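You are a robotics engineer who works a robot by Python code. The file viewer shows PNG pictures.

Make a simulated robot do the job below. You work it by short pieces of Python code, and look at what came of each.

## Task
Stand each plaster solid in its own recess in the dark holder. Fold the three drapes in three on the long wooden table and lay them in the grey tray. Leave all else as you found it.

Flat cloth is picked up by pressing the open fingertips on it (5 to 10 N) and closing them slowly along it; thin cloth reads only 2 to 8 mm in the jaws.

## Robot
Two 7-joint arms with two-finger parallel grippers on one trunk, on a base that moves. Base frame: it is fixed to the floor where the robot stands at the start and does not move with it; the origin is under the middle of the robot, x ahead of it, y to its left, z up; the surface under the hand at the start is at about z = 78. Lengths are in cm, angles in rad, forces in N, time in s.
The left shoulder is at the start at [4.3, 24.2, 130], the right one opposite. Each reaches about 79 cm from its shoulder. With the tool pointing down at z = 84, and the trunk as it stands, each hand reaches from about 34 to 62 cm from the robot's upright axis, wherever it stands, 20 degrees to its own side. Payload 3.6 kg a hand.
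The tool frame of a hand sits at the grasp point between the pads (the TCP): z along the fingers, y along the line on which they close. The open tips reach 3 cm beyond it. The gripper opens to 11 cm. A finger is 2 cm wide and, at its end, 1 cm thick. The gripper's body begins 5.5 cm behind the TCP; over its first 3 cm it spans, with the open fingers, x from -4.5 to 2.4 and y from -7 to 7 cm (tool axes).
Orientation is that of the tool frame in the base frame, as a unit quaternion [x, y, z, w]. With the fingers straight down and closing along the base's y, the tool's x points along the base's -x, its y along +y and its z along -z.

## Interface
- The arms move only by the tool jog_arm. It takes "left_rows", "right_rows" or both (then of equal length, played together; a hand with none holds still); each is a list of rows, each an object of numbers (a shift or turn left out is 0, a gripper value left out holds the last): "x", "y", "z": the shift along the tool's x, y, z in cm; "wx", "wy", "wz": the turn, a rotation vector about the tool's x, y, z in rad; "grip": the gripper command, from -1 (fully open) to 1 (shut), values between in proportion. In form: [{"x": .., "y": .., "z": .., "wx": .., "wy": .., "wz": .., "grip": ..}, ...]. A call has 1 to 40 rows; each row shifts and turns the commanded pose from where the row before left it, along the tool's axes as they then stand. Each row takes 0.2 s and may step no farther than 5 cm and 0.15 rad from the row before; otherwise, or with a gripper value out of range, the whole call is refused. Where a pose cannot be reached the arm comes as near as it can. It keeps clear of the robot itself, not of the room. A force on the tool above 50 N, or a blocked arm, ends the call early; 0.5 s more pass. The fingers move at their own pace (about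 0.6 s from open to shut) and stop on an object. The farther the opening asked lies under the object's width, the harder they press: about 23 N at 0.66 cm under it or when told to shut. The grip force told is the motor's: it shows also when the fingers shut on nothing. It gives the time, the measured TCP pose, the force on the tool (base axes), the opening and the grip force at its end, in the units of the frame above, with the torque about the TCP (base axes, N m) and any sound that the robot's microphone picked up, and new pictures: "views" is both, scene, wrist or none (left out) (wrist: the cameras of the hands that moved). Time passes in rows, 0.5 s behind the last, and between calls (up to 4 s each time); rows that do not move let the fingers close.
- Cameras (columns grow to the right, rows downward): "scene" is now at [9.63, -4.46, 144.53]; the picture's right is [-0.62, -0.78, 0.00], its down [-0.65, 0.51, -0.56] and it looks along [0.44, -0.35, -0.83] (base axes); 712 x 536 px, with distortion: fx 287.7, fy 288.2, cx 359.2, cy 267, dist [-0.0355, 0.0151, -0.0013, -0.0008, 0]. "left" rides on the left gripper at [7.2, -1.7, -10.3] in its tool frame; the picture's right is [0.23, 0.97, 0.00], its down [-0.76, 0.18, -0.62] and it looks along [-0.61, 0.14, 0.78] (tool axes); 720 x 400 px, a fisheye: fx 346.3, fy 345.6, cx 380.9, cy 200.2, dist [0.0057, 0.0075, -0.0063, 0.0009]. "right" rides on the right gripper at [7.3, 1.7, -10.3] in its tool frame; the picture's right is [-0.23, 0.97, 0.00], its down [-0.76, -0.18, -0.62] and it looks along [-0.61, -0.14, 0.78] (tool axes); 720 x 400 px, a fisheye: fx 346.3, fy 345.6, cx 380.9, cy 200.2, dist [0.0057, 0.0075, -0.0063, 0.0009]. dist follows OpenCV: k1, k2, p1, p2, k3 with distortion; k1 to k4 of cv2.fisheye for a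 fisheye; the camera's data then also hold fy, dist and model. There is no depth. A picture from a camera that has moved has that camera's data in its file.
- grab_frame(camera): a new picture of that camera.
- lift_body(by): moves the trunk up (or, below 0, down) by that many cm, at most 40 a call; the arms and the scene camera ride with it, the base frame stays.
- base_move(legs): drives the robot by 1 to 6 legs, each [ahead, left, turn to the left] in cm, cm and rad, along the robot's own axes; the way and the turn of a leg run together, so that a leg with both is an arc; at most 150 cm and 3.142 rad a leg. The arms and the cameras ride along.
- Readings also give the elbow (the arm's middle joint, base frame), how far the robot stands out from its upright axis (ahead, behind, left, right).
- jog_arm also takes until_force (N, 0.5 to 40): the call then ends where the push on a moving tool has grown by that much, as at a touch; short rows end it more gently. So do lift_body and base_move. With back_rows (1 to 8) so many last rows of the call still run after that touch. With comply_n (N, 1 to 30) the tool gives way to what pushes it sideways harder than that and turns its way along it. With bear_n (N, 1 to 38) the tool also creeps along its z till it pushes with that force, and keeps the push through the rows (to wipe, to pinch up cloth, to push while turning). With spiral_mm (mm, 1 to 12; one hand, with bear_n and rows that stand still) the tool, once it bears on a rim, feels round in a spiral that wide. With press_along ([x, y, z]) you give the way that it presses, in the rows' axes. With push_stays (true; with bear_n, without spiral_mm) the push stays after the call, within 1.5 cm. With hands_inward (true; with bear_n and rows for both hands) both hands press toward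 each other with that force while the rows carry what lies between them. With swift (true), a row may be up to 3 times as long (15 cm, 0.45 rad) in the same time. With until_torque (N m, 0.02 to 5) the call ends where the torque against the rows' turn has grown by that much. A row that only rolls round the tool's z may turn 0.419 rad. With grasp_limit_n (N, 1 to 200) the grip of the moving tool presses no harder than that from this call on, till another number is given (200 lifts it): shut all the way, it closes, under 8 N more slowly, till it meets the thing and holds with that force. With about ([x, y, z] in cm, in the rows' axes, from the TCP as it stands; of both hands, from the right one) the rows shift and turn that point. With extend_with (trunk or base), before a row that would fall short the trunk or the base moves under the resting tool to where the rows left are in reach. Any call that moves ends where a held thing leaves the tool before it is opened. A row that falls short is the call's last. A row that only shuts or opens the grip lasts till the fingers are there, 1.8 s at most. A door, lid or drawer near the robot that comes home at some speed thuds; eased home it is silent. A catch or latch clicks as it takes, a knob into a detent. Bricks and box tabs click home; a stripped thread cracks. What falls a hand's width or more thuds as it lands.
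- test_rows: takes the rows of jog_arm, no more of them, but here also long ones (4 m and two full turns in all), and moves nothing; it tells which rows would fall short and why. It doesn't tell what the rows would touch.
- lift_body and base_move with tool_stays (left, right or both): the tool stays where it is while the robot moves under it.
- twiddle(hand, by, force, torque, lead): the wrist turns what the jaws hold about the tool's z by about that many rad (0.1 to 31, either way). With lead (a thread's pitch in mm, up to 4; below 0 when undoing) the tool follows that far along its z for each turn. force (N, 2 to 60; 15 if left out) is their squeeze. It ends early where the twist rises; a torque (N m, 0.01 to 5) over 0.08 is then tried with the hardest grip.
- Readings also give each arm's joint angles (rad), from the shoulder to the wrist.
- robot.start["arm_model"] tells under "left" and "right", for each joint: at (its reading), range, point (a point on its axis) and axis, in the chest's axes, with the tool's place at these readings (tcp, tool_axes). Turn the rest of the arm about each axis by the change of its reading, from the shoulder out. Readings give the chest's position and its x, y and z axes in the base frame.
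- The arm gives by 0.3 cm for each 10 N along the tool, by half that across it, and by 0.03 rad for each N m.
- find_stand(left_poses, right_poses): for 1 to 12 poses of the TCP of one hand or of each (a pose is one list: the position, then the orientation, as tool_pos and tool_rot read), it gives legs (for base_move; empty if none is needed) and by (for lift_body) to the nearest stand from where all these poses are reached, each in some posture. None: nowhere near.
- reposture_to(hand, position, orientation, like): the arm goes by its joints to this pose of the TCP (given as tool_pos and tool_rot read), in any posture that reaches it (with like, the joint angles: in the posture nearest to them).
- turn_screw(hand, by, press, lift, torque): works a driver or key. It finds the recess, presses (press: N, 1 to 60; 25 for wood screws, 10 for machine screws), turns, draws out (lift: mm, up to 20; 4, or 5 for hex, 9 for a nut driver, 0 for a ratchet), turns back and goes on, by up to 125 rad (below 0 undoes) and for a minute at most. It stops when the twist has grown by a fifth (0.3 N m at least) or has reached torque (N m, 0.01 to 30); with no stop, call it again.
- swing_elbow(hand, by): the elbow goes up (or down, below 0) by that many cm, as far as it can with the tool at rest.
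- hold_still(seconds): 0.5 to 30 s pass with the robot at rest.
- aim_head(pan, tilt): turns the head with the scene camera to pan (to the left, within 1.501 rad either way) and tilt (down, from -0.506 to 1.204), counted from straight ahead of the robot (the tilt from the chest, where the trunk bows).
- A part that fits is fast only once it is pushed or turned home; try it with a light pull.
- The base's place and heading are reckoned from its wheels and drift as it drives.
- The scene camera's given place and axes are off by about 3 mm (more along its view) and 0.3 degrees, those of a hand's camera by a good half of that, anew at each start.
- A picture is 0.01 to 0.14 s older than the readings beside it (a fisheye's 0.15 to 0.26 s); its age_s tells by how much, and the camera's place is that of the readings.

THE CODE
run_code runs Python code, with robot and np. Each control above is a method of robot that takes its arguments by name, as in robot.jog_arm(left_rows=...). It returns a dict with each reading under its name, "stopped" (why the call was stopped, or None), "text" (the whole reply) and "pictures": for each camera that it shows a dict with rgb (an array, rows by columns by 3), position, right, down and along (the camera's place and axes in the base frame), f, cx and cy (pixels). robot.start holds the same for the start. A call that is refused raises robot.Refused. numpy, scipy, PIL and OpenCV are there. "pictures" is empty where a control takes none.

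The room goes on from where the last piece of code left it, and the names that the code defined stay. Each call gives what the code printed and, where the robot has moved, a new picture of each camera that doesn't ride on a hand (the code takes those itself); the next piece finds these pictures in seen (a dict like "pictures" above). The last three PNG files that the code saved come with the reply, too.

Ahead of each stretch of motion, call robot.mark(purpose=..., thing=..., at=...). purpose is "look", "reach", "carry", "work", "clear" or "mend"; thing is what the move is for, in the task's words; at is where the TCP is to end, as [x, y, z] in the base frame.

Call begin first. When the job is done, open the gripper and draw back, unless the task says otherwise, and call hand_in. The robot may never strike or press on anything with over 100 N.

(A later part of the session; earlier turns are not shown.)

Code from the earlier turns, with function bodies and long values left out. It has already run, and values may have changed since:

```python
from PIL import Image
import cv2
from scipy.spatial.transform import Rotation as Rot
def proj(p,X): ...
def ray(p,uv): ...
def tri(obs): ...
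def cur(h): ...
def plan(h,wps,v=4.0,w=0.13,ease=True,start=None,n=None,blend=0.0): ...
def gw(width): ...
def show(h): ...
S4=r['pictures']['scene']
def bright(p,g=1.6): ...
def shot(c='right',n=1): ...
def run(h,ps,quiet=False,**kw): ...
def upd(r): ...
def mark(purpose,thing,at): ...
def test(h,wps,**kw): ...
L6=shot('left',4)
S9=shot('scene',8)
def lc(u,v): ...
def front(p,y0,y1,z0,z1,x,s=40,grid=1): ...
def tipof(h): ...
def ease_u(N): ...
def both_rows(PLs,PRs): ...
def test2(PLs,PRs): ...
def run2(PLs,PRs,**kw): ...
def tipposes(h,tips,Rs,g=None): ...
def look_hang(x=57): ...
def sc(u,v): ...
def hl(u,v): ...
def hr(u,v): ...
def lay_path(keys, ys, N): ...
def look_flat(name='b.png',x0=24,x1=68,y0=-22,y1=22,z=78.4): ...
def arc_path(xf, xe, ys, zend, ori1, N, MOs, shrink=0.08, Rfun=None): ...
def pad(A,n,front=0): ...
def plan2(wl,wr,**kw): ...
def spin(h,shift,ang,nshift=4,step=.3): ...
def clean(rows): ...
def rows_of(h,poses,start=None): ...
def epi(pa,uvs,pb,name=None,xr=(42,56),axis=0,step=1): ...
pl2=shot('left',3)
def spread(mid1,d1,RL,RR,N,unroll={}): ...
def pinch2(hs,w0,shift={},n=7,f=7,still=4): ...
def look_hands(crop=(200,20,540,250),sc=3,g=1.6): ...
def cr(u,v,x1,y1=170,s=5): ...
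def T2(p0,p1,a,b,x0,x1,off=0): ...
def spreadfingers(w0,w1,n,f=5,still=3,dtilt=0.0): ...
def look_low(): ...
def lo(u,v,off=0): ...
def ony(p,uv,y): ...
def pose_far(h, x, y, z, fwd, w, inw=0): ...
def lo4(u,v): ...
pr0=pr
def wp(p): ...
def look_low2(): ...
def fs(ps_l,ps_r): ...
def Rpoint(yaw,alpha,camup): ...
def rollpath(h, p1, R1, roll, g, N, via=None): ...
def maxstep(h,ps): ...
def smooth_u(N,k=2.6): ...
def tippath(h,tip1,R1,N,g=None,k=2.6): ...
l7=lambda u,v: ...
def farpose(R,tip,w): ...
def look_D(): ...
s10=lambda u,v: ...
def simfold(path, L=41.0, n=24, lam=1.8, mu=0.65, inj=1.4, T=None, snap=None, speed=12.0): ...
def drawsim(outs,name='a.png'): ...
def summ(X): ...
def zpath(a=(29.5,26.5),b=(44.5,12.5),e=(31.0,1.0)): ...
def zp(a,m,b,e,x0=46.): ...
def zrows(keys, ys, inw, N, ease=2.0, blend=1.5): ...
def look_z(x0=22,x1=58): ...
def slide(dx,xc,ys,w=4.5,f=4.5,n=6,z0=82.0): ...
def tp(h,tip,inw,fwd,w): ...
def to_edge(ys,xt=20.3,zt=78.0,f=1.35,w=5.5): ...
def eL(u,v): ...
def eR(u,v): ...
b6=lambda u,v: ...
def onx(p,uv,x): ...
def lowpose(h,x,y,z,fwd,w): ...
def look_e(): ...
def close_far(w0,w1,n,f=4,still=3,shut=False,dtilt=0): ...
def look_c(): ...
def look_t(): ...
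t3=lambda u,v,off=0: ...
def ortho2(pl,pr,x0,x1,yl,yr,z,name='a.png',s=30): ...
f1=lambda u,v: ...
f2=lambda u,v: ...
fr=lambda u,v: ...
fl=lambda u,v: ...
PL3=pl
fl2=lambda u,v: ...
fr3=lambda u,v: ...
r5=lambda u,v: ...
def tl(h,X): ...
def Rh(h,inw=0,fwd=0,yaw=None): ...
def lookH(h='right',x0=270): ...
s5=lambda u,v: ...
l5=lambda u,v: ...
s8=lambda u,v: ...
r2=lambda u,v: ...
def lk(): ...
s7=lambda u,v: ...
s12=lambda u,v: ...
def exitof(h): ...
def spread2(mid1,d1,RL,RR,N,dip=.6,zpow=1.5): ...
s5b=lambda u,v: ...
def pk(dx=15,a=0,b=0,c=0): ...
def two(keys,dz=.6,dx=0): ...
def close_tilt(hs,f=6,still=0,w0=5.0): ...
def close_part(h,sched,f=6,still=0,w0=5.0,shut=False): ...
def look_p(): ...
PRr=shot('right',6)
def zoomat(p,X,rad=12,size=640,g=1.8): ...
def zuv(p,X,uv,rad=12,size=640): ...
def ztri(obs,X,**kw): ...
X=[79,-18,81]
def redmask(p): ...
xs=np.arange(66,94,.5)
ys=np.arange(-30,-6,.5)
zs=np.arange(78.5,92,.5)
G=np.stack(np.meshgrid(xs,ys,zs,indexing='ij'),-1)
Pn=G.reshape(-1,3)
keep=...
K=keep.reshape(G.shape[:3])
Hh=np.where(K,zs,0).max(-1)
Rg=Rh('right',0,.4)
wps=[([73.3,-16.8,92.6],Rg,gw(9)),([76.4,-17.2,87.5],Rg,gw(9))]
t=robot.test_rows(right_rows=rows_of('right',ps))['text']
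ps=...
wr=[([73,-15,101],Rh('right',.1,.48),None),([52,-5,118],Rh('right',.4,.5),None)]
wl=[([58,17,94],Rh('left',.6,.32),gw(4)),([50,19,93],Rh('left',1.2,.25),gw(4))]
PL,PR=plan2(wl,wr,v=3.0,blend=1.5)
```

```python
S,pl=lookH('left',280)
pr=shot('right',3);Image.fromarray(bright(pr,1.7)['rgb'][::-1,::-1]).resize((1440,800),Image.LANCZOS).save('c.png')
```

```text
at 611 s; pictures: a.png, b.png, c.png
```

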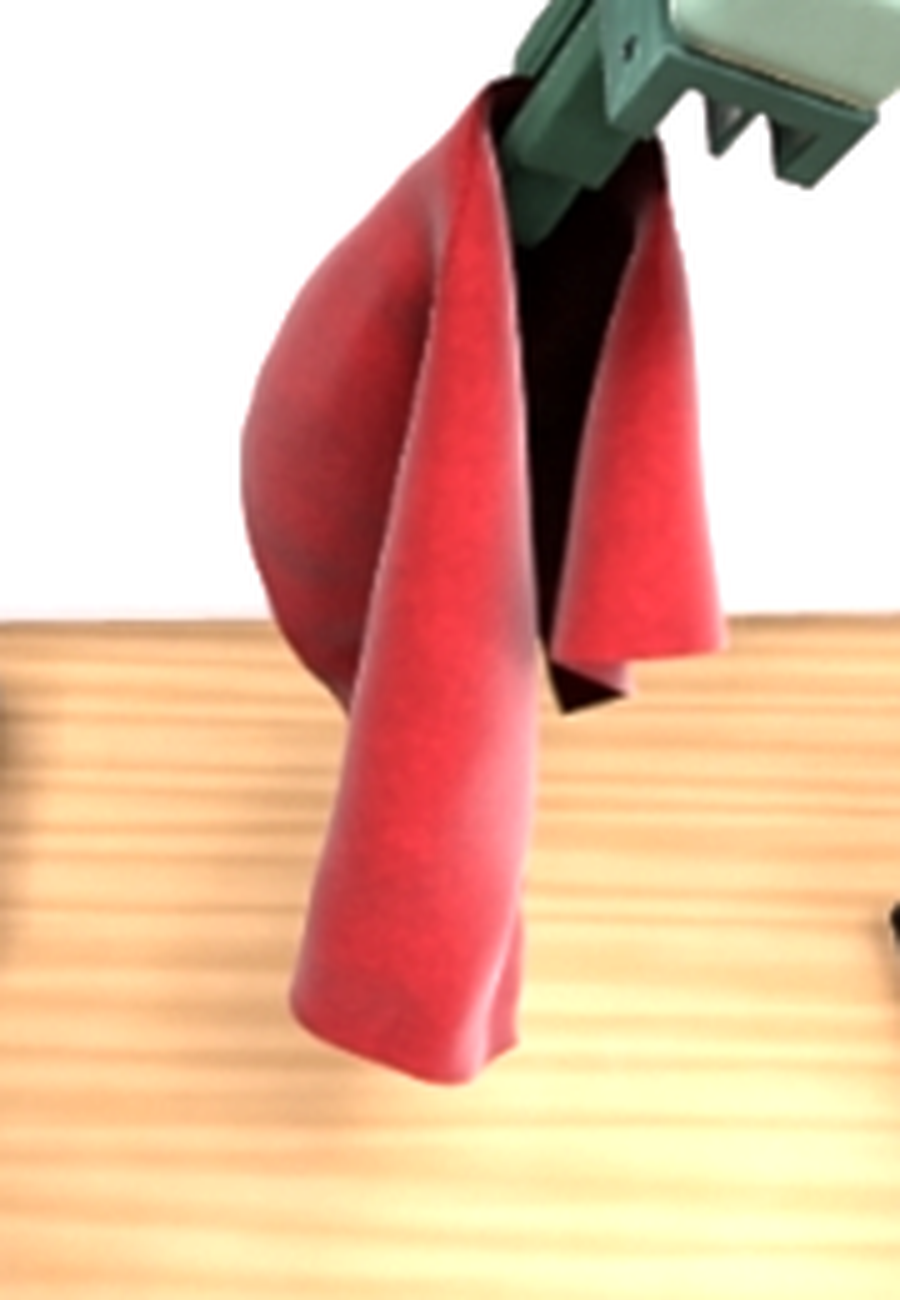

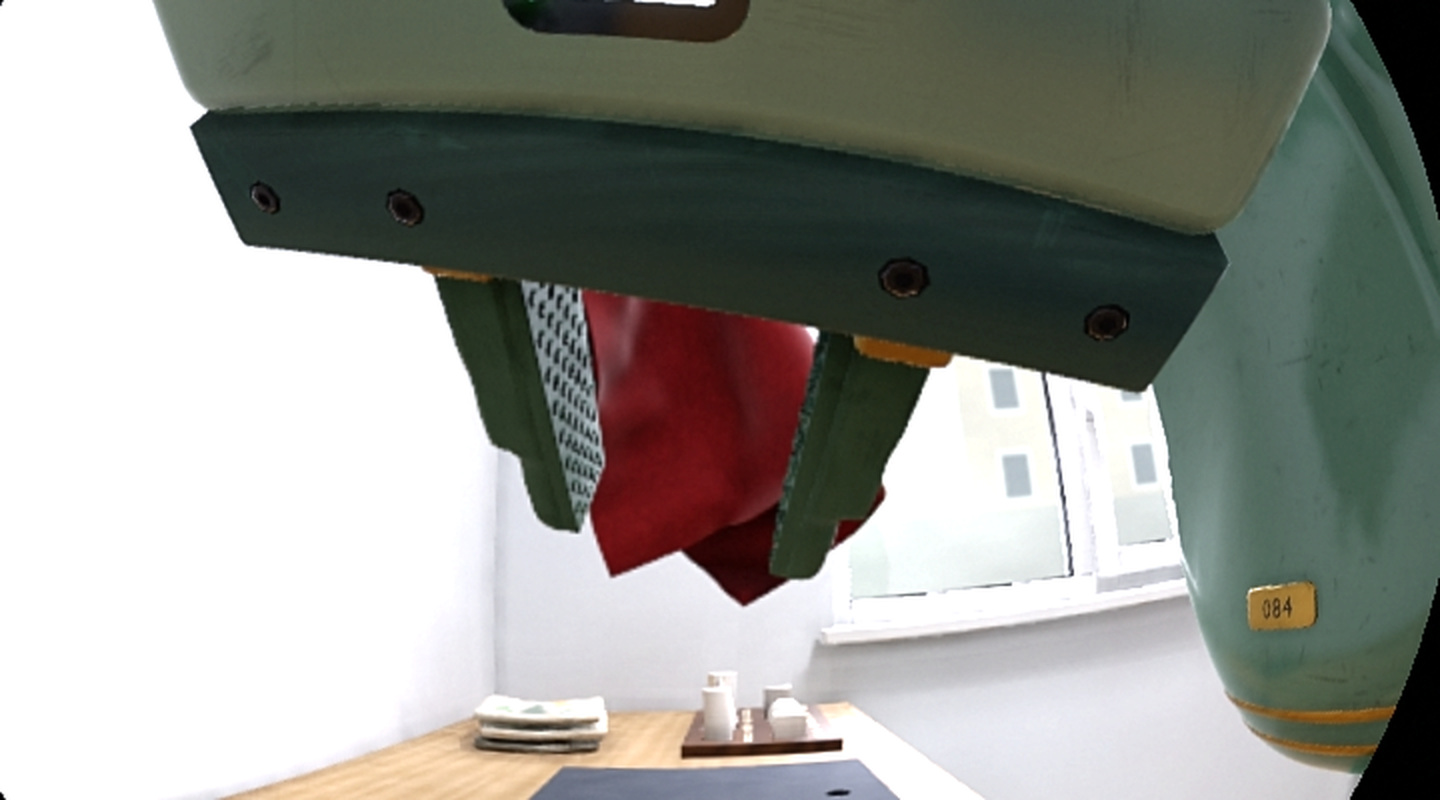

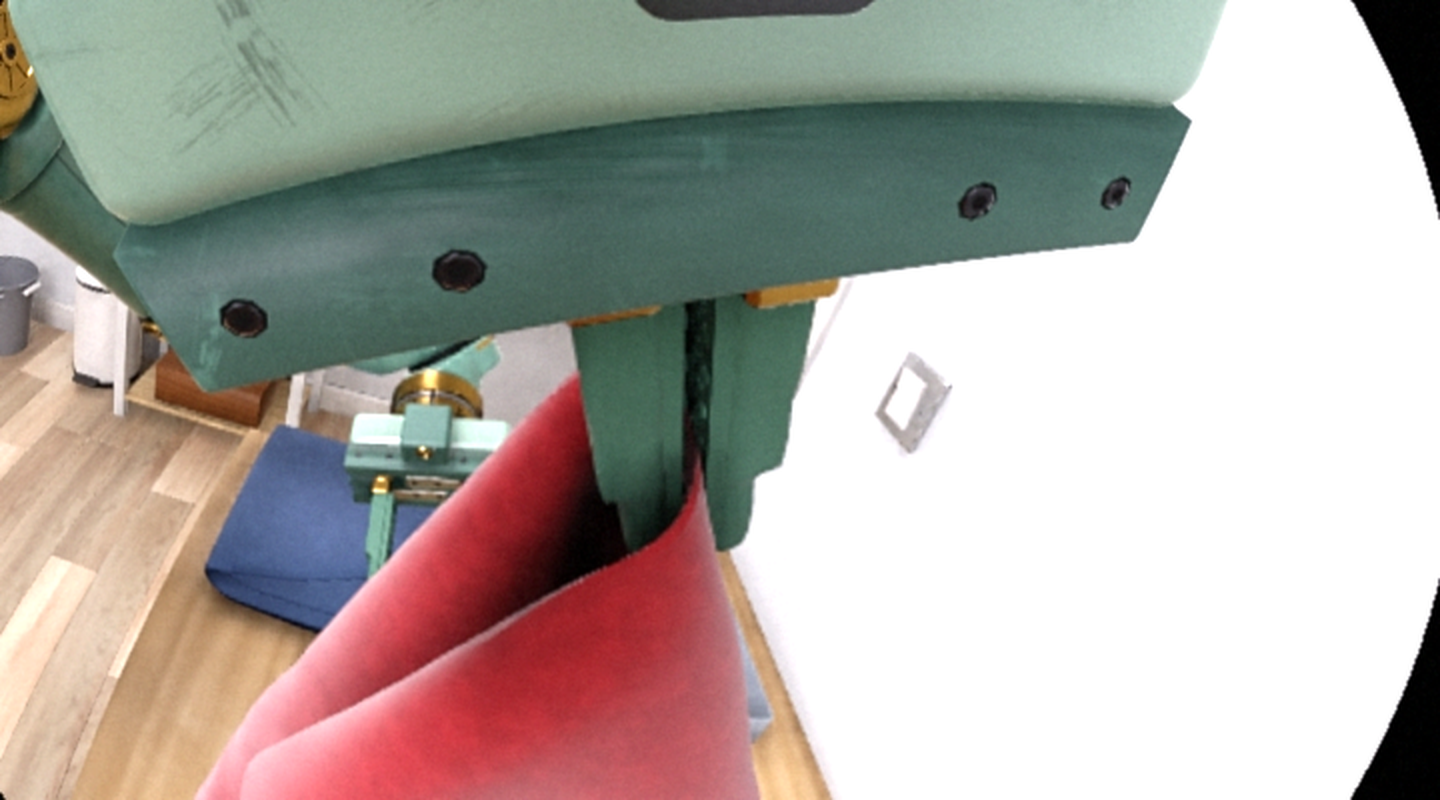

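```python
S=shot('scene',6);pl=shot('left',6);pr=shot('right',3)
def Lb(u,v,sc=2): return (719.5-u/sc+.25,399.5-v/sc+.25)
def crophand(p,name,u0,u1,v0,v1,sc=6,g=2.0):
    im=bright(p,g)['rgb'][::-1,::-1][v0:v1,u0:u1];Image.fromarray(im).resize(((u1-u0)*sc,(v1-v0)*sc),Image.LANCZOS).save(name)
    return lambda u,v:(719-(u0+(u+.5)/sc-.5),399-(v0+(v+.5)/sc-.5))
fL=crophand(pl,'b.png',260,480,130,330,6,2.4)
Sb=bright(S,1.9);x0,y0,sc=300,110,6
im=np.array(Image.fromarray(Sb['rgb']).crop((x0,y0,x0+150,y0+225)).resize((900,1350),Image.LANCZOS))
for uv,col in((Lb(612,575),(255,255,0)),(Lb(745,605),(0,255,255))):
    for y in np.arange(-10,5,1.):
        X=ony(pl,uv,y);u=(proj(S,X)[0]+.5-[x0,y0])*sc;cv2.circle(im,tuple(u.astype(int)),3,col,-1)
        if y%2==0: cv2.putText(im,'%g'%y,(int(u[0])-5,int(u[1])-8),0,.5,col,1);print(X.round(1))
Image.fromarray(im).save('a.png');print(pl['position'],tipof('right'))
```

```text
[ 56.3 -10.  100.2]
[ 56.   -8.  100.1]
[ 55.6  -6.  100. ]
[55.3 -4.  99.9]
[54.9 -2.  99.7]
[54.6  0.  99.6]
[54.2  2.  99.5]
[53.8  4.  99.4]
[ 48.5 -10.   98.1]
[48.5 -8.  98.1]
[48.6 -6.  98.1]
[48.6 -4.  98.1]
[48.6 -2.  98. ]
[48.6  0.  98. ]
[48.6  2.  98. ]
[48.7  4.  98. ]
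[49.009 31.277 97.72 ] [ 53.31   -3.806 123.355]
at 611 s; pictures: b.png, a.png
```

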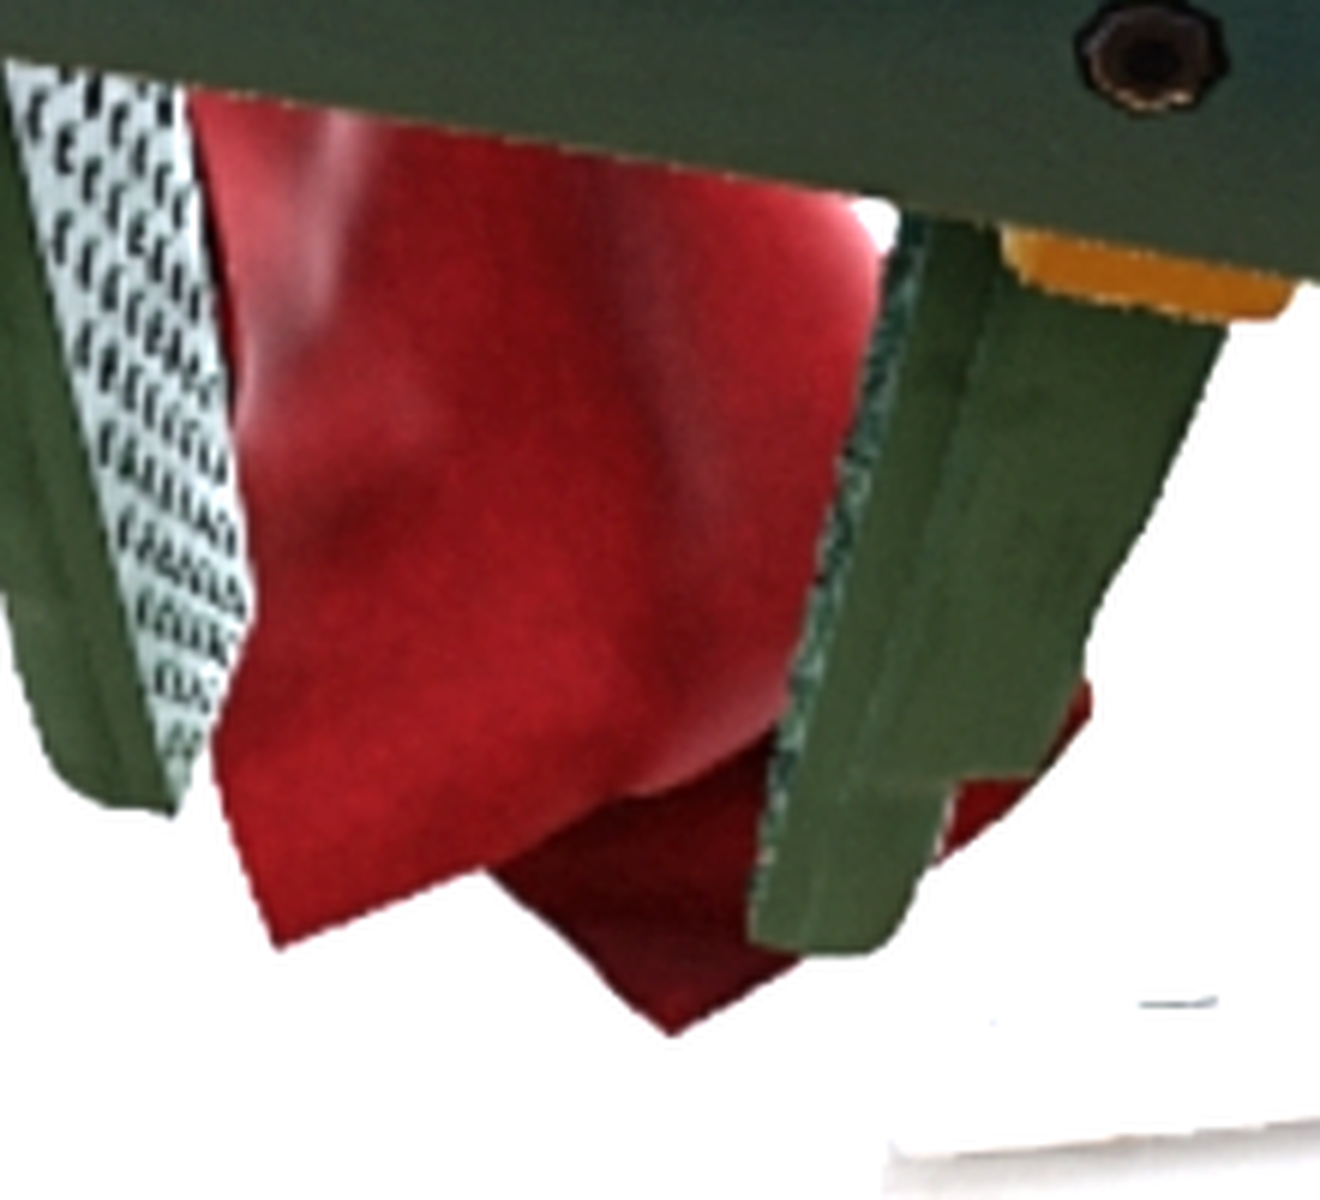

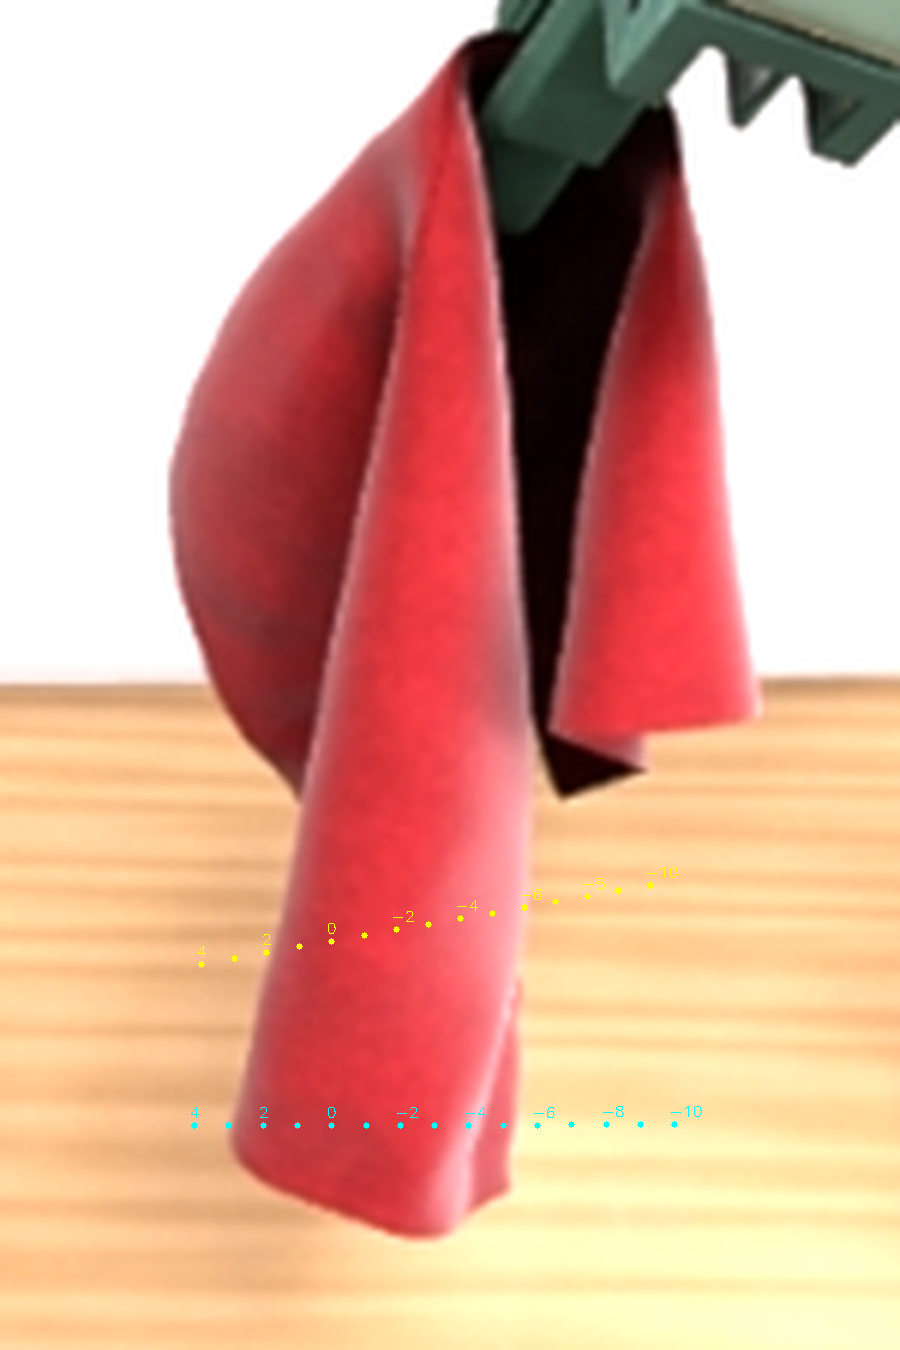

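```python
x0,y0,sc=320,270,14
im=np.array(Image.fromarray(bright(S,1.9)['rgb']).crop((x0,y0,x0+85,y0+60)).resize((85*sc,60*sc),Image.LANCZOS))
for i,q in enumerate([(672,1035),(800,960),(940,862),(1040,775),(1090,715),(1090,685)]):
    uv=fL(*q);col=[(0,255,255),(255,255,0),(0,255,0),(255,255,255),(0,128,255),(255,0,255)][i]
    for y in np.arange(-7,5,1.):
        X=ony(pl,uv,y);u=(proj(S,X)[0]+.5-[x0,y0])*sc;cv2.circle(im,tuple(u.astype(int)),3,col,-1)
        if y%2==0: cv2.putText(im,'%g'%y,(int(u[0])-5,int(u[1])-6),0,.45,col,1)
    print(q,ony(pl,uv,-4).round(1),ony(pl,uv,0).round(1))
for q in[(485,870),(278,948),(213,745),(620,797),(780,730)]: print(q,ony(pl,fL(*q),-4).round(1),ony(pl,fL(*q),0).round(1))
Image.fromarray(im).save('a.png')
am=robot.start['arm_model']['left']
print(am if not isinstance(am,dict) else {k:(v if k!='joints' else [(j['range']) for j in v]) for k,v in am.items()})
```

```text
(672, 1035) [48.6 -4.  98. ] [48.6  0.  98. ]
(800, 960) [46.4 -4.  99.2] [46.7  0.  99. ]
(940, 862) [ 43.9  -4.  100.7] [ 44.5   0.  100.3]
(1040, 775) [ 42.  -4. 102.] [ 42.8   0.  101.5]
(1090, 715) [ 41.  -4. 103.] [ 42.    0.  102.4]
(1090, 685) [ 41.   -4.  103.5] [ 41.9   0.  102.9]
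(485, 870) [ 51.6  -4.  101. ] [ 51.3   0.  100.6]
(278, 948) [55.2 -4.  99.8] [54.5  0.  99.5]
(213, 745) [ 56.3  -4.  103.4] [ 55.5   0.  102.7]
(620, 797) [ 49.3  -4.  102.1] [ 49.2   0.  101.6]
(780, 730) [ 46.5  -4.  103.1] [ 46.8   0.  102.5]
{'at': [1.73922, 0.17, -1.7736, 2.09579, 2.04518, -1.61897, 2.40245], 'range': [[-1.15192, 2.96706], [-0.40143, 2.56563], [-2.56563, 2.56563], [0.03491, 2.51327], [-2.86234, 2.86234], [-2.86234, 2.86234], [-3.00197, 3.00197]], 'point': [[1.95, 17.39, 0.02], [1.95, 24.2, 0.02], [11.05, 25.78, 1.57], [32.84, 26.66, 4.68], [32.67, 17.2, 2.73], [26.47, -0.83, -1.79], [26.85, -0.86, -7.27]], 'axis': [[0.0, -1.0, 0.0002], [-0.1679, 0.0002, 0.9858], [-0.9716, -0.1692, -0.1655], [0.1309, 0.1984, -0.9713], [0.3163, 0.9202, 0.2305], [-0.6173, 0.6417, 0.4552], [-0.0683, 0.0061, 0.9976]], 'slides': [False, False, False, False, False, False, False], 'tcp': [27.77, -0.94, -20.74], 'tool_axes': [[-0.9977, -0.0023, -0.0683], [-0.0019, 1.0, -0.0062], [0.0683, -0.0061, -0.9976]]}
at 611 s; pictures: a.png
```

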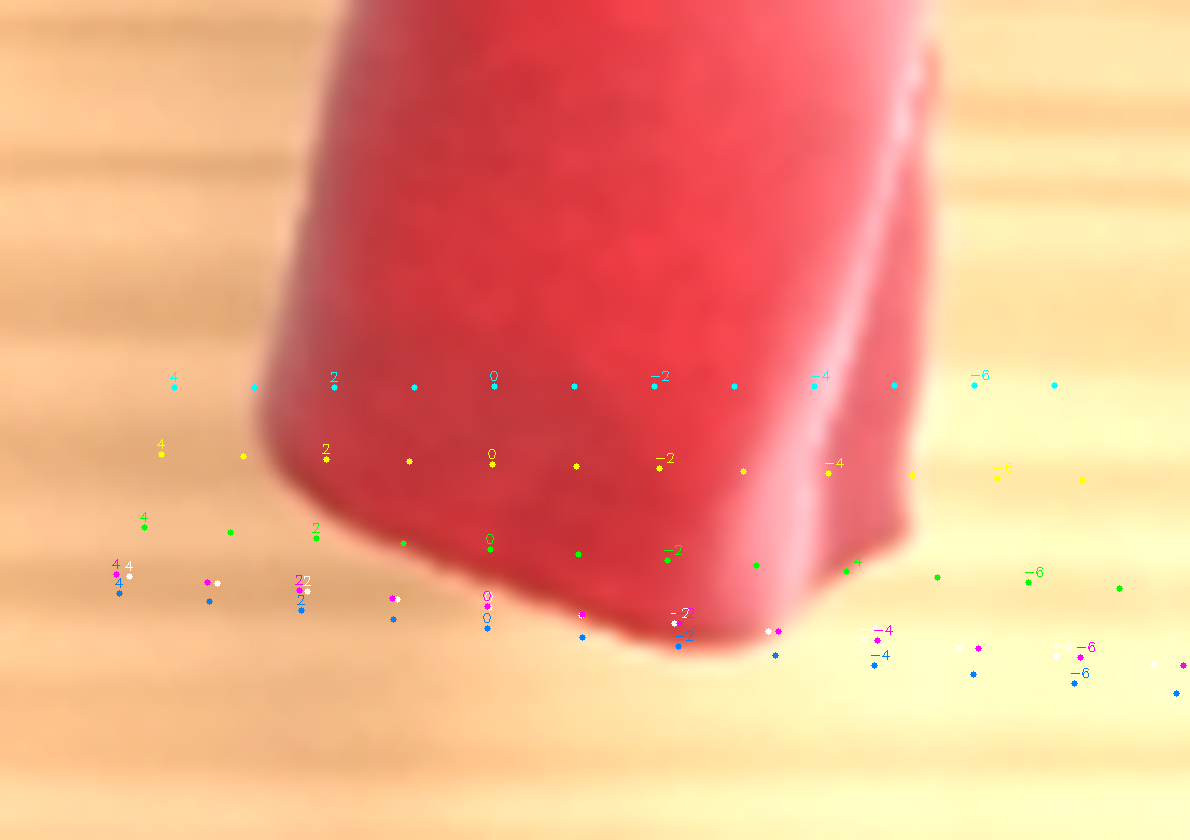

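```python
def frame(zl,xs):
    z=np.array(zl,float);z/=np.linalg.norm(z);x=-np.array(xs,float);x-=z*(x@z);x/=np.linalg.norm(x);return Rot.from_matrix(np.stack([x,np.cross(z,x),z],1))
import re
for dz in(0,6):
  for cy in(0,1.2,2.1):
    for mis in(0,.2,.4):
        R=frame([3,-cy,3],[-3.7,-cy,2.2])*Rot.from_rotvec([0,mis,0]);B=np.array([48.6,-3.2,98+dz])
        ps=plan('left',[(B+[-8,2,-2],R,None),(B,R,None)],v=4,w=.135)
        t=robot.test_rows(left_rows=rows_of('left',ps))['text']
        print(dz,cy,mis,len(ps),R.apply([0,0,1]).round(2),t[:170].replace('\n',' '))
```

```text
0 0 0 17 [0.71 0.   0.71] left hand would fall short: row 11, 12, 13, 14, 16, 17 (row 11: the arm would meet the robot's body; short by 1.7 cm and 0.14 rad; another posture of the arm reaches the 
0 0 0.2 17 [0.83 0.   0.55] left hand would fall short: row 11, 12, 13, 14, 16, 17 (row 11: the arm would meet the robot's body; short by 1.7 cm and 0.122 rad; another posture of the arm reaches the
0 0 0.4 16 [0.93 0.   0.38] every row is in reach
0 1.2 0 16 [ 0.68 -0.27  0.68] left hand would fall short: row 11, 12, 13, 15, 16 (row 11: the arm would meet the robot's body; short by 1.8 cm and 0.122 rad; another posture of the arm reaches the las
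0 1.2 0.2 16 [ 0.81 -0.2   0.55] left hand would fall short: row 11, 12, 13, 14, 15, 16 (row 11: the arm would meet the robot's body; short by 1.9 cm and 0.122 rad; another posture of the arm reaches the
0 1.2 0.4 15 [ 0.91 -0.13  0.39] every row is in reach
0 2.1 0 15 [ 0.63 -0.44  0.63] left hand would fall short: row 11, 12, 13, 14, 15 (row 11: the arm would meet the robot's body; short by 2.0 cm and 0.14 rad; another posture of the arm reaches the last
0 2.1 0.2 15 [ 0.77 -0.35  0.53] left hand would fall short: row 10, 11, 12 (row 10: the arm would meet the robot's body; short by 1.0 cm and 0.07 rad; another posture of the arm reaches the last pose; w
0 2.1 0.4 15 [ 0.88 -0.24  0.4 ] every row is in reach
6 0 0 17 [0.71 0.   0.71] left hand would fall short: row 11, 12, 13, 14 (row 11: the arm would meet the robot's body; short by 1.7 cm and 0.14 rad; another posture of the arm reaches the last pos
6 0 0.2 17 [0.83 0.   0.55] left hand would fall short: row 11, 12, 13, 14, 17 (row 11: the arm would meet the robot's body; short by 1.7 cm and 0.122 rad; another posture of the arm reaches the las
6 0 0.4 16 [0.93 0.   0.38] every row is in reach
6 1.2 0 16 [ 0.68 -0.27  0.68] left hand would fall short: row 11, 12, 13, 14, 15, 16 (row 11: the arm would meet the robot's body; short by 0.9 cm and 0.07 rad; another posture of the arm reaches the 
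6 1.2 0.2 16 [ 0.81 -0.2   0.55] every row is in reach
6 1.2 0.4 15 [ 0.91 -0.13  0.39] every row is in reach
6 2.1 0 15 [ 0.63 -0.44  0.63] left hand would fall short: row 11, 12 (row 11: the arm would meet the robot's body; short by 1.9 cm and 0.14 rad; another posture of the arm reaches the last pose; with 
6 2.1 0.2 15 [ 0.77 -0.35  0.53] every row is in reach
6 2.1 0.4 15 [ 0.88 -0.24  0.4 ] every row is in reach
at 611 s; pictures: scene
```

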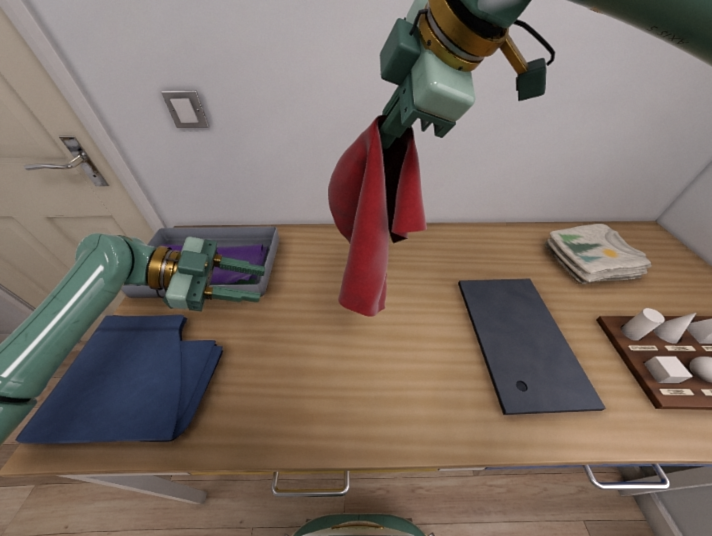

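```python
S_a,pl_a=S,pl;hold_a=cur('right');tip_a=tipof('right')
def moved(X,tip1,yaw): return np.array(tip1)+Rot.from_euler('z',yaw).apply(np.array(X)-tip_a)
for tip1,yaw in(([57,1,129.5],-.4),([58,1,130.5],-.5),([57,0,130],-.6)):
  for cy in(.8,2.1):
    for mis in(0,.15):
        Rz=Rot.from_euler('z',yaw);B=moved([48.6,-3.2,98],tip1,yaw)
        R=Rz*frame([3,-cy,3],[-3.7,-cy,2.2])*Rot.from_rotvec([0,mis,0]);RR=Rz*hold_a[1]
        pre=B-R.apply([-1.5,0,8])
        PL,PR=plan2([(pre,R,gw(4.5))],[(np.array(tip1)-RR.apply([0,0,3]),RR,None)],v=3,w=.135)
        P2=plan('left',[(B,R,None)],start=PL[-1][:2]);PL=PL+P2;PR=PR+[PR[-1]]*len(P2)
        t=robot.test_rows(**both_rows(PL,PR))['text']
        print(tip1,yaw,cy,mis,len(PL),B.round(1),pre.round(1),'wrist',(pre-R.apply([0,0,19])).round(1),R.apply([0,0,1]).round(2),t[:130].replace('\n',' '))
```

```text
[57, 1, 129.5] -0.4 0.8 0 16 [ 52.9   3.4 104.1] [49.5  6.8 97.6] wrist [38.7 15.2 84.4] [ 0.57 -0.44  0.69] left hand would fall short: row 11, 12 (row 11: the arm would meet the robot's body; short by 0.4 cm and 0.035 rad; another postur
[57, 1, 129.5] -0.4 0.8 0.15 16 [ 52.9   3.4 104.1] [48.5  7.  98.3] wrist [35.7 15.5 87.1] [ 0.67 -0.45  0.59] every row is in reach
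[57, 1, 129.5] -0.4 2.1 0 16 [ 52.9   3.4 104.1] [50.9  8.8 98.4] wrist [43.1 21.2 86.3] [ 0.41 -0.66  0.63] every row is in reach
[57, 1, 129.5] -0.4 2.1 0.15 15 [ 52.9   3.4 104.1] [49.8  8.8 98.9] wrist [39.6 20.8 88.3] [ 0.54 -0.63  0.56] every row is in reach
[58, 1, 130.5] -0.5 0.8 0 16 [ 54.2   3.8 105.1] [51.1  7.5 98.6] wrist [41.2 17.  85.4] [ 0.52 -0.5   0.69] every row is in reach
[58, 1, 130.5] -0.5 0.8 0.15 15 [ 54.2   3.8 105.1] [50.1  7.8 99.3] wrist [38.2 17.5 88.1] [ 0.63 -0.51  0.59] every row is in reach
[58, 1, 130.5] -0.5 2.1 0 16 [ 54.2   3.8 105.1] [52.7  9.4 99.4] wrist [46.2 22.5 87.3] [ 0.34 -0.69  0.63] every row is in reach
[58, 1, 130.5] -0.5 2.1 0.15 15 [ 54.2   3.8 105.1] [51.6  9.4 99.9] wrist [42.6 22.4 89.3] [ 0.47 -0.68  0.56] every row is in reach
[57, 0, 130] -0.6 0.8 0 16 [ 53.5   3.2 104.6] [50.8  7.2 98.1] wrist [41.9 17.6 84.9] [ 0.47 -0.55  0.69] every row is in reach
[57, 0, 130] -0.6 0.8 0.15 15 [ 53.5   3.2 104.6] [49.8  7.5 98.8] wrist [39.  18.4 87.6] [ 0.57 -0.57  0.59] every row is in reach
[57, 0, 130] -0.6 2.1 0 15 [ 53.5   3.2 104.6] [52.6  8.8 98.9] wrist [47.4 22.6 86.8] [ 0.27 -0.72  0.63] every row is in reach
[57, 0, 130] -0.6 2.1 0.15 15 [ 53.5   3.2 104.6] [51.5  9.  99.4] wrist [43.9 22.8 88.8] [ 0.4  -0.73  0.56] every row is in reach
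at 611 s; pictures: scene
```

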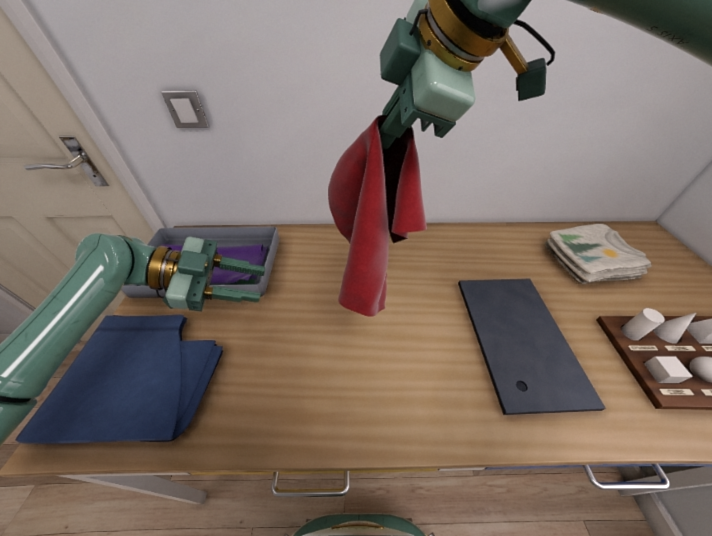

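```python
tip1,yaw,cy,mis=[58,1,131],-.5,1.7,.15
Rz=Rot.from_euler('z',yaw);B=moved([48.6,-3.2,98],tip1,yaw)
R=Rz*frame([3,-cy,3],[-3.7,-cy,2.2])*Rot.from_rotvec([0,mis,0]);RR=Rz*hold_a[1]
pre=B-R.apply([-1.5,0,7.5])
PL,PR=plan2([(pre,R,gw(4.5))],[(np.array(tip1)-RR.apply([0,0,3]),RR,None)],v=3,w=.125)
print(B,pre,[ (p-Rr.apply([0,0,19])).round(0).tolist() for p,Rr,g in PL[::3]])
if test2(PL,PR):
    mark('reach','red drape',pre)
    run2(PL,PR)
```

```text
[ 54.157   3.79  105.645] [ 51.427   8.683 100.44 ] [[48.0, 36.0, 107.0], [44.0, 33.0, 102.0], [42.0, 29.0, 97.0], [41.0, 23.0, 91.0]]
12 rows: every row is in reach
t 614.2 stop None left pos [51.36, 8.74, 100.55] rot [0.3317, 0.32, -0.0756, 0.8842] F [-0.68, -0.19, -0.5] T [-0.07, 0.03, 0.08] w 4.32 gf 0.1 q [0.138, -0.106, 0.026, 1.606, 2.492, -1.189, -2.335] elb [12.65, 20.47, 91.11] chest [7.04, -0.44, 122.25]
t 614.2 stop None right pos [56.18, 0.63, 133.69] rot [-0.5277, 0.7908, -0.1105, 0.2899] F [-0.74, -0.5, -0.8] T [0.03, -0.11, 0.03] w 0.26 gf 11.8 q [2.283, 0.168, -1.501, 1.339, 2.155, -1.819, 0.599] elb [34.53, -27.18, 139.69] chest [7.04, -0.44, 122.25]
  >> left joints allow a turn about the tool's z of: [0.0, -5.585]
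  >> right joints allow a turn about the tool's z of: [2.967, -4.014]
at 614 s; pictures: scene
```

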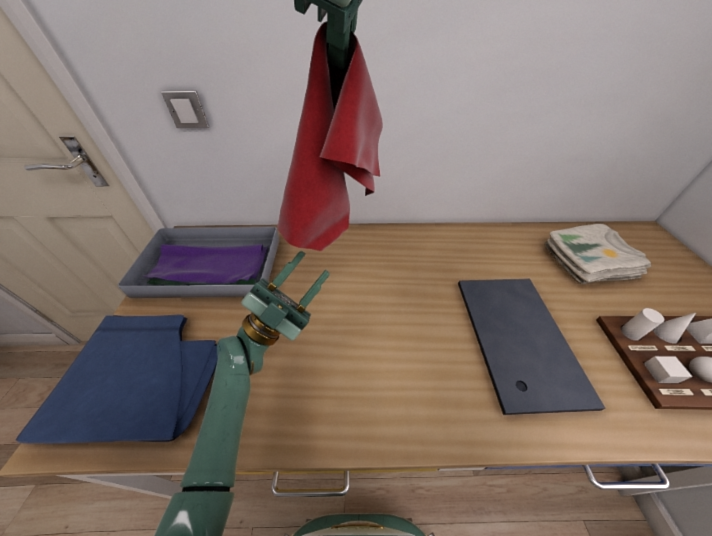

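```python
S,pl=lookH('left',255)
```

```text
at 615 s; pictures: a.png, b.png
```

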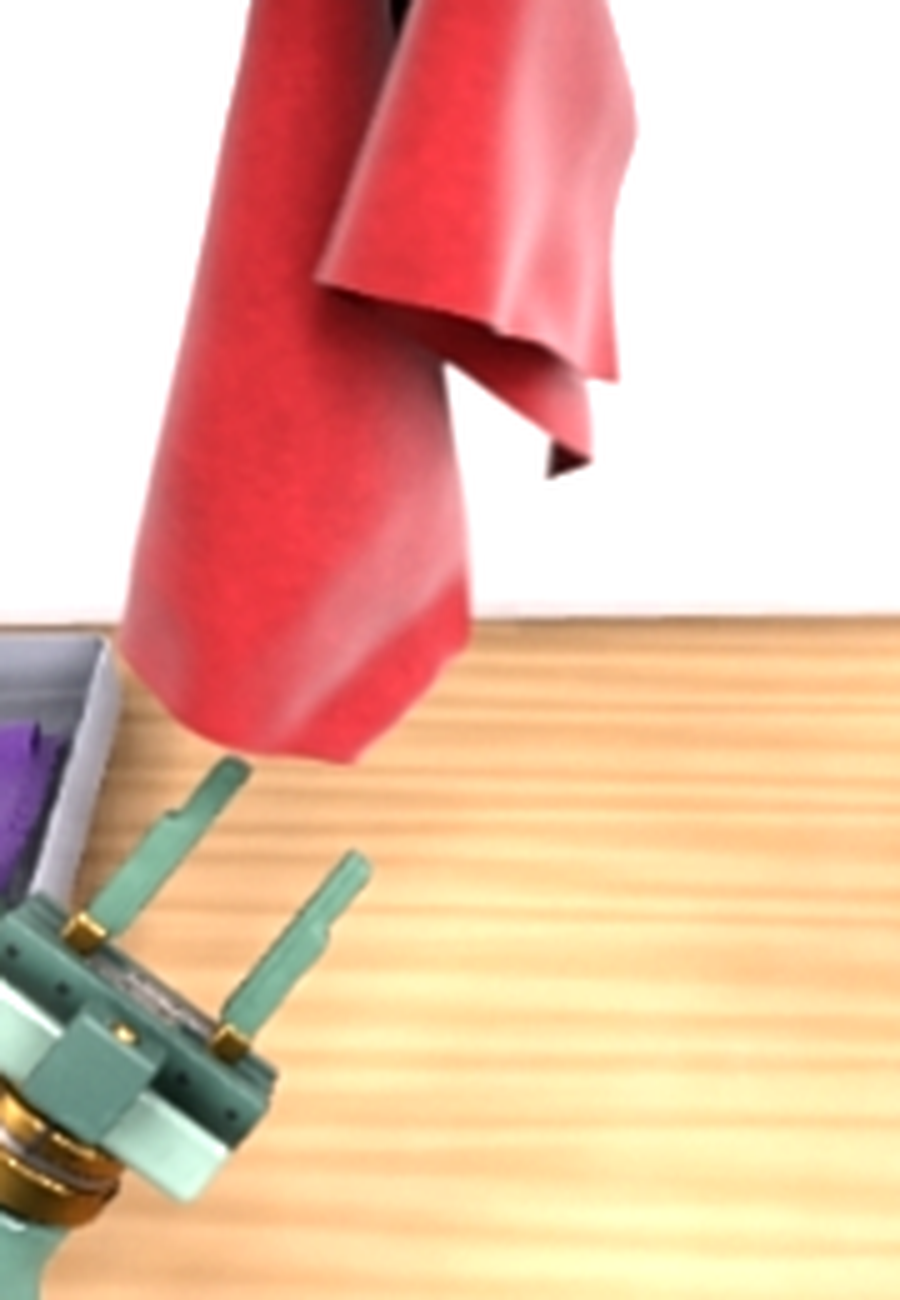

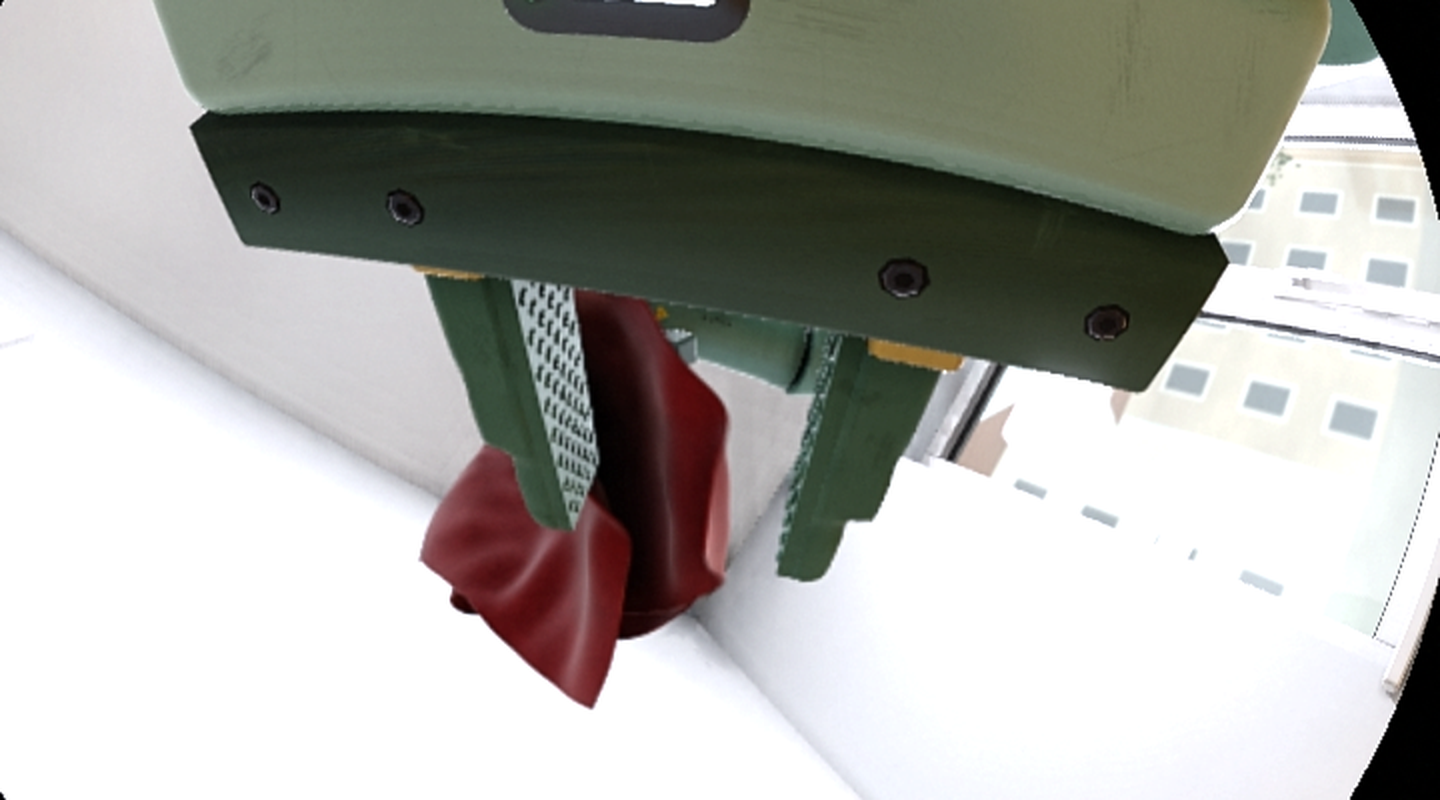

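```python
S=shot('scene',6);pl=shot('left',8)
def movecam(p,hold0,hold1):
    Q=hold1[1]*hold0[1].inv();q=dict(p);q['position']=hold1[0]+Q.apply(p['position']-hold0[0])
    for k in('right','down','along'): q[k]=Q.apply(p[k])
    return q
pa=movecam(pl_a,hold_a,cur('right'));Sa_=movecam(S_a,hold_a,cur('right'))
u0,u1,v0,v1,sc=270,410,140,370,6
im=np.array(Image.fromarray(bright(pl,3.0)['rgb'][::-1,::-1][v0:v1,u0:u1]).resize(((u1-u0)*sc,(v1-v0)*sc),Image.LANCZOS));im0=im.copy()
fL2=lambda u,v,u0=u0,v0=v0,sc=sc:(719-(u0+(u+.5)/sc-.5),399-(v0+(v+.5)/sc-.5))
toL2=lambda uv,u0=u0,v0=v0,sc=sc:((719-uv[0]-u0+.5)*sc-.5,(399-uv[1]-v0+.5)*sc-.5)
for q,col in(((672,1035),(0,255,255)),((800,960),(255,255,0)),((940,862),(0,255,0)),((485,870),(0,128,255)),((278,948),(255,0,255))):
    d=ray(pa,fL(*q))[0]
    for t in np.arange(28,42,1.):
        u=toL2(proj(pl,pa['position']+d*t)[0]);cv2.circle(im,(int(u[0]),int(u[1])),3,col,-1)
        if t%2==0: cv2.putText(im,'%g'%t,(int(u[0])-5,int(u[1])-6),0,.45,col,1)
Image.fromarray(np.hstack([im0,im])).save('b.png')
x0,y0,sc2=270,170,10
im=np.array(Image.fromarray(bright(S,1.9)['rgb']).crop((x0,y0,x0+110,y0+100)).resize((110*sc2,100*sc2),Image.LANCZOS))
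for q,col in(((672,1035),(0,255,255)),((800,960),(255,255,0)),((940,862),(0,255,0)),((485,870),(0,128,255)),((278,948),(255,0,255))):
    d=ray(pa,fL(*q))[0]
    for t in np.arange(28,42,1.):
        u=(proj(S,pa['position']+d*t)[0]+.5-[x0,y0])*sc2;cv2.circle(im,(int(u[0]),int(u[1])),3,col,-1)
        if t%2==0: cv2.putText(im,'%g'%t,(int(u[0])-5,int(u[1])-6),0,.45,col,1)
Image.fromarray(im).save('a.png')
```

```text
at 616 s; pictures: b.png, a.png
```

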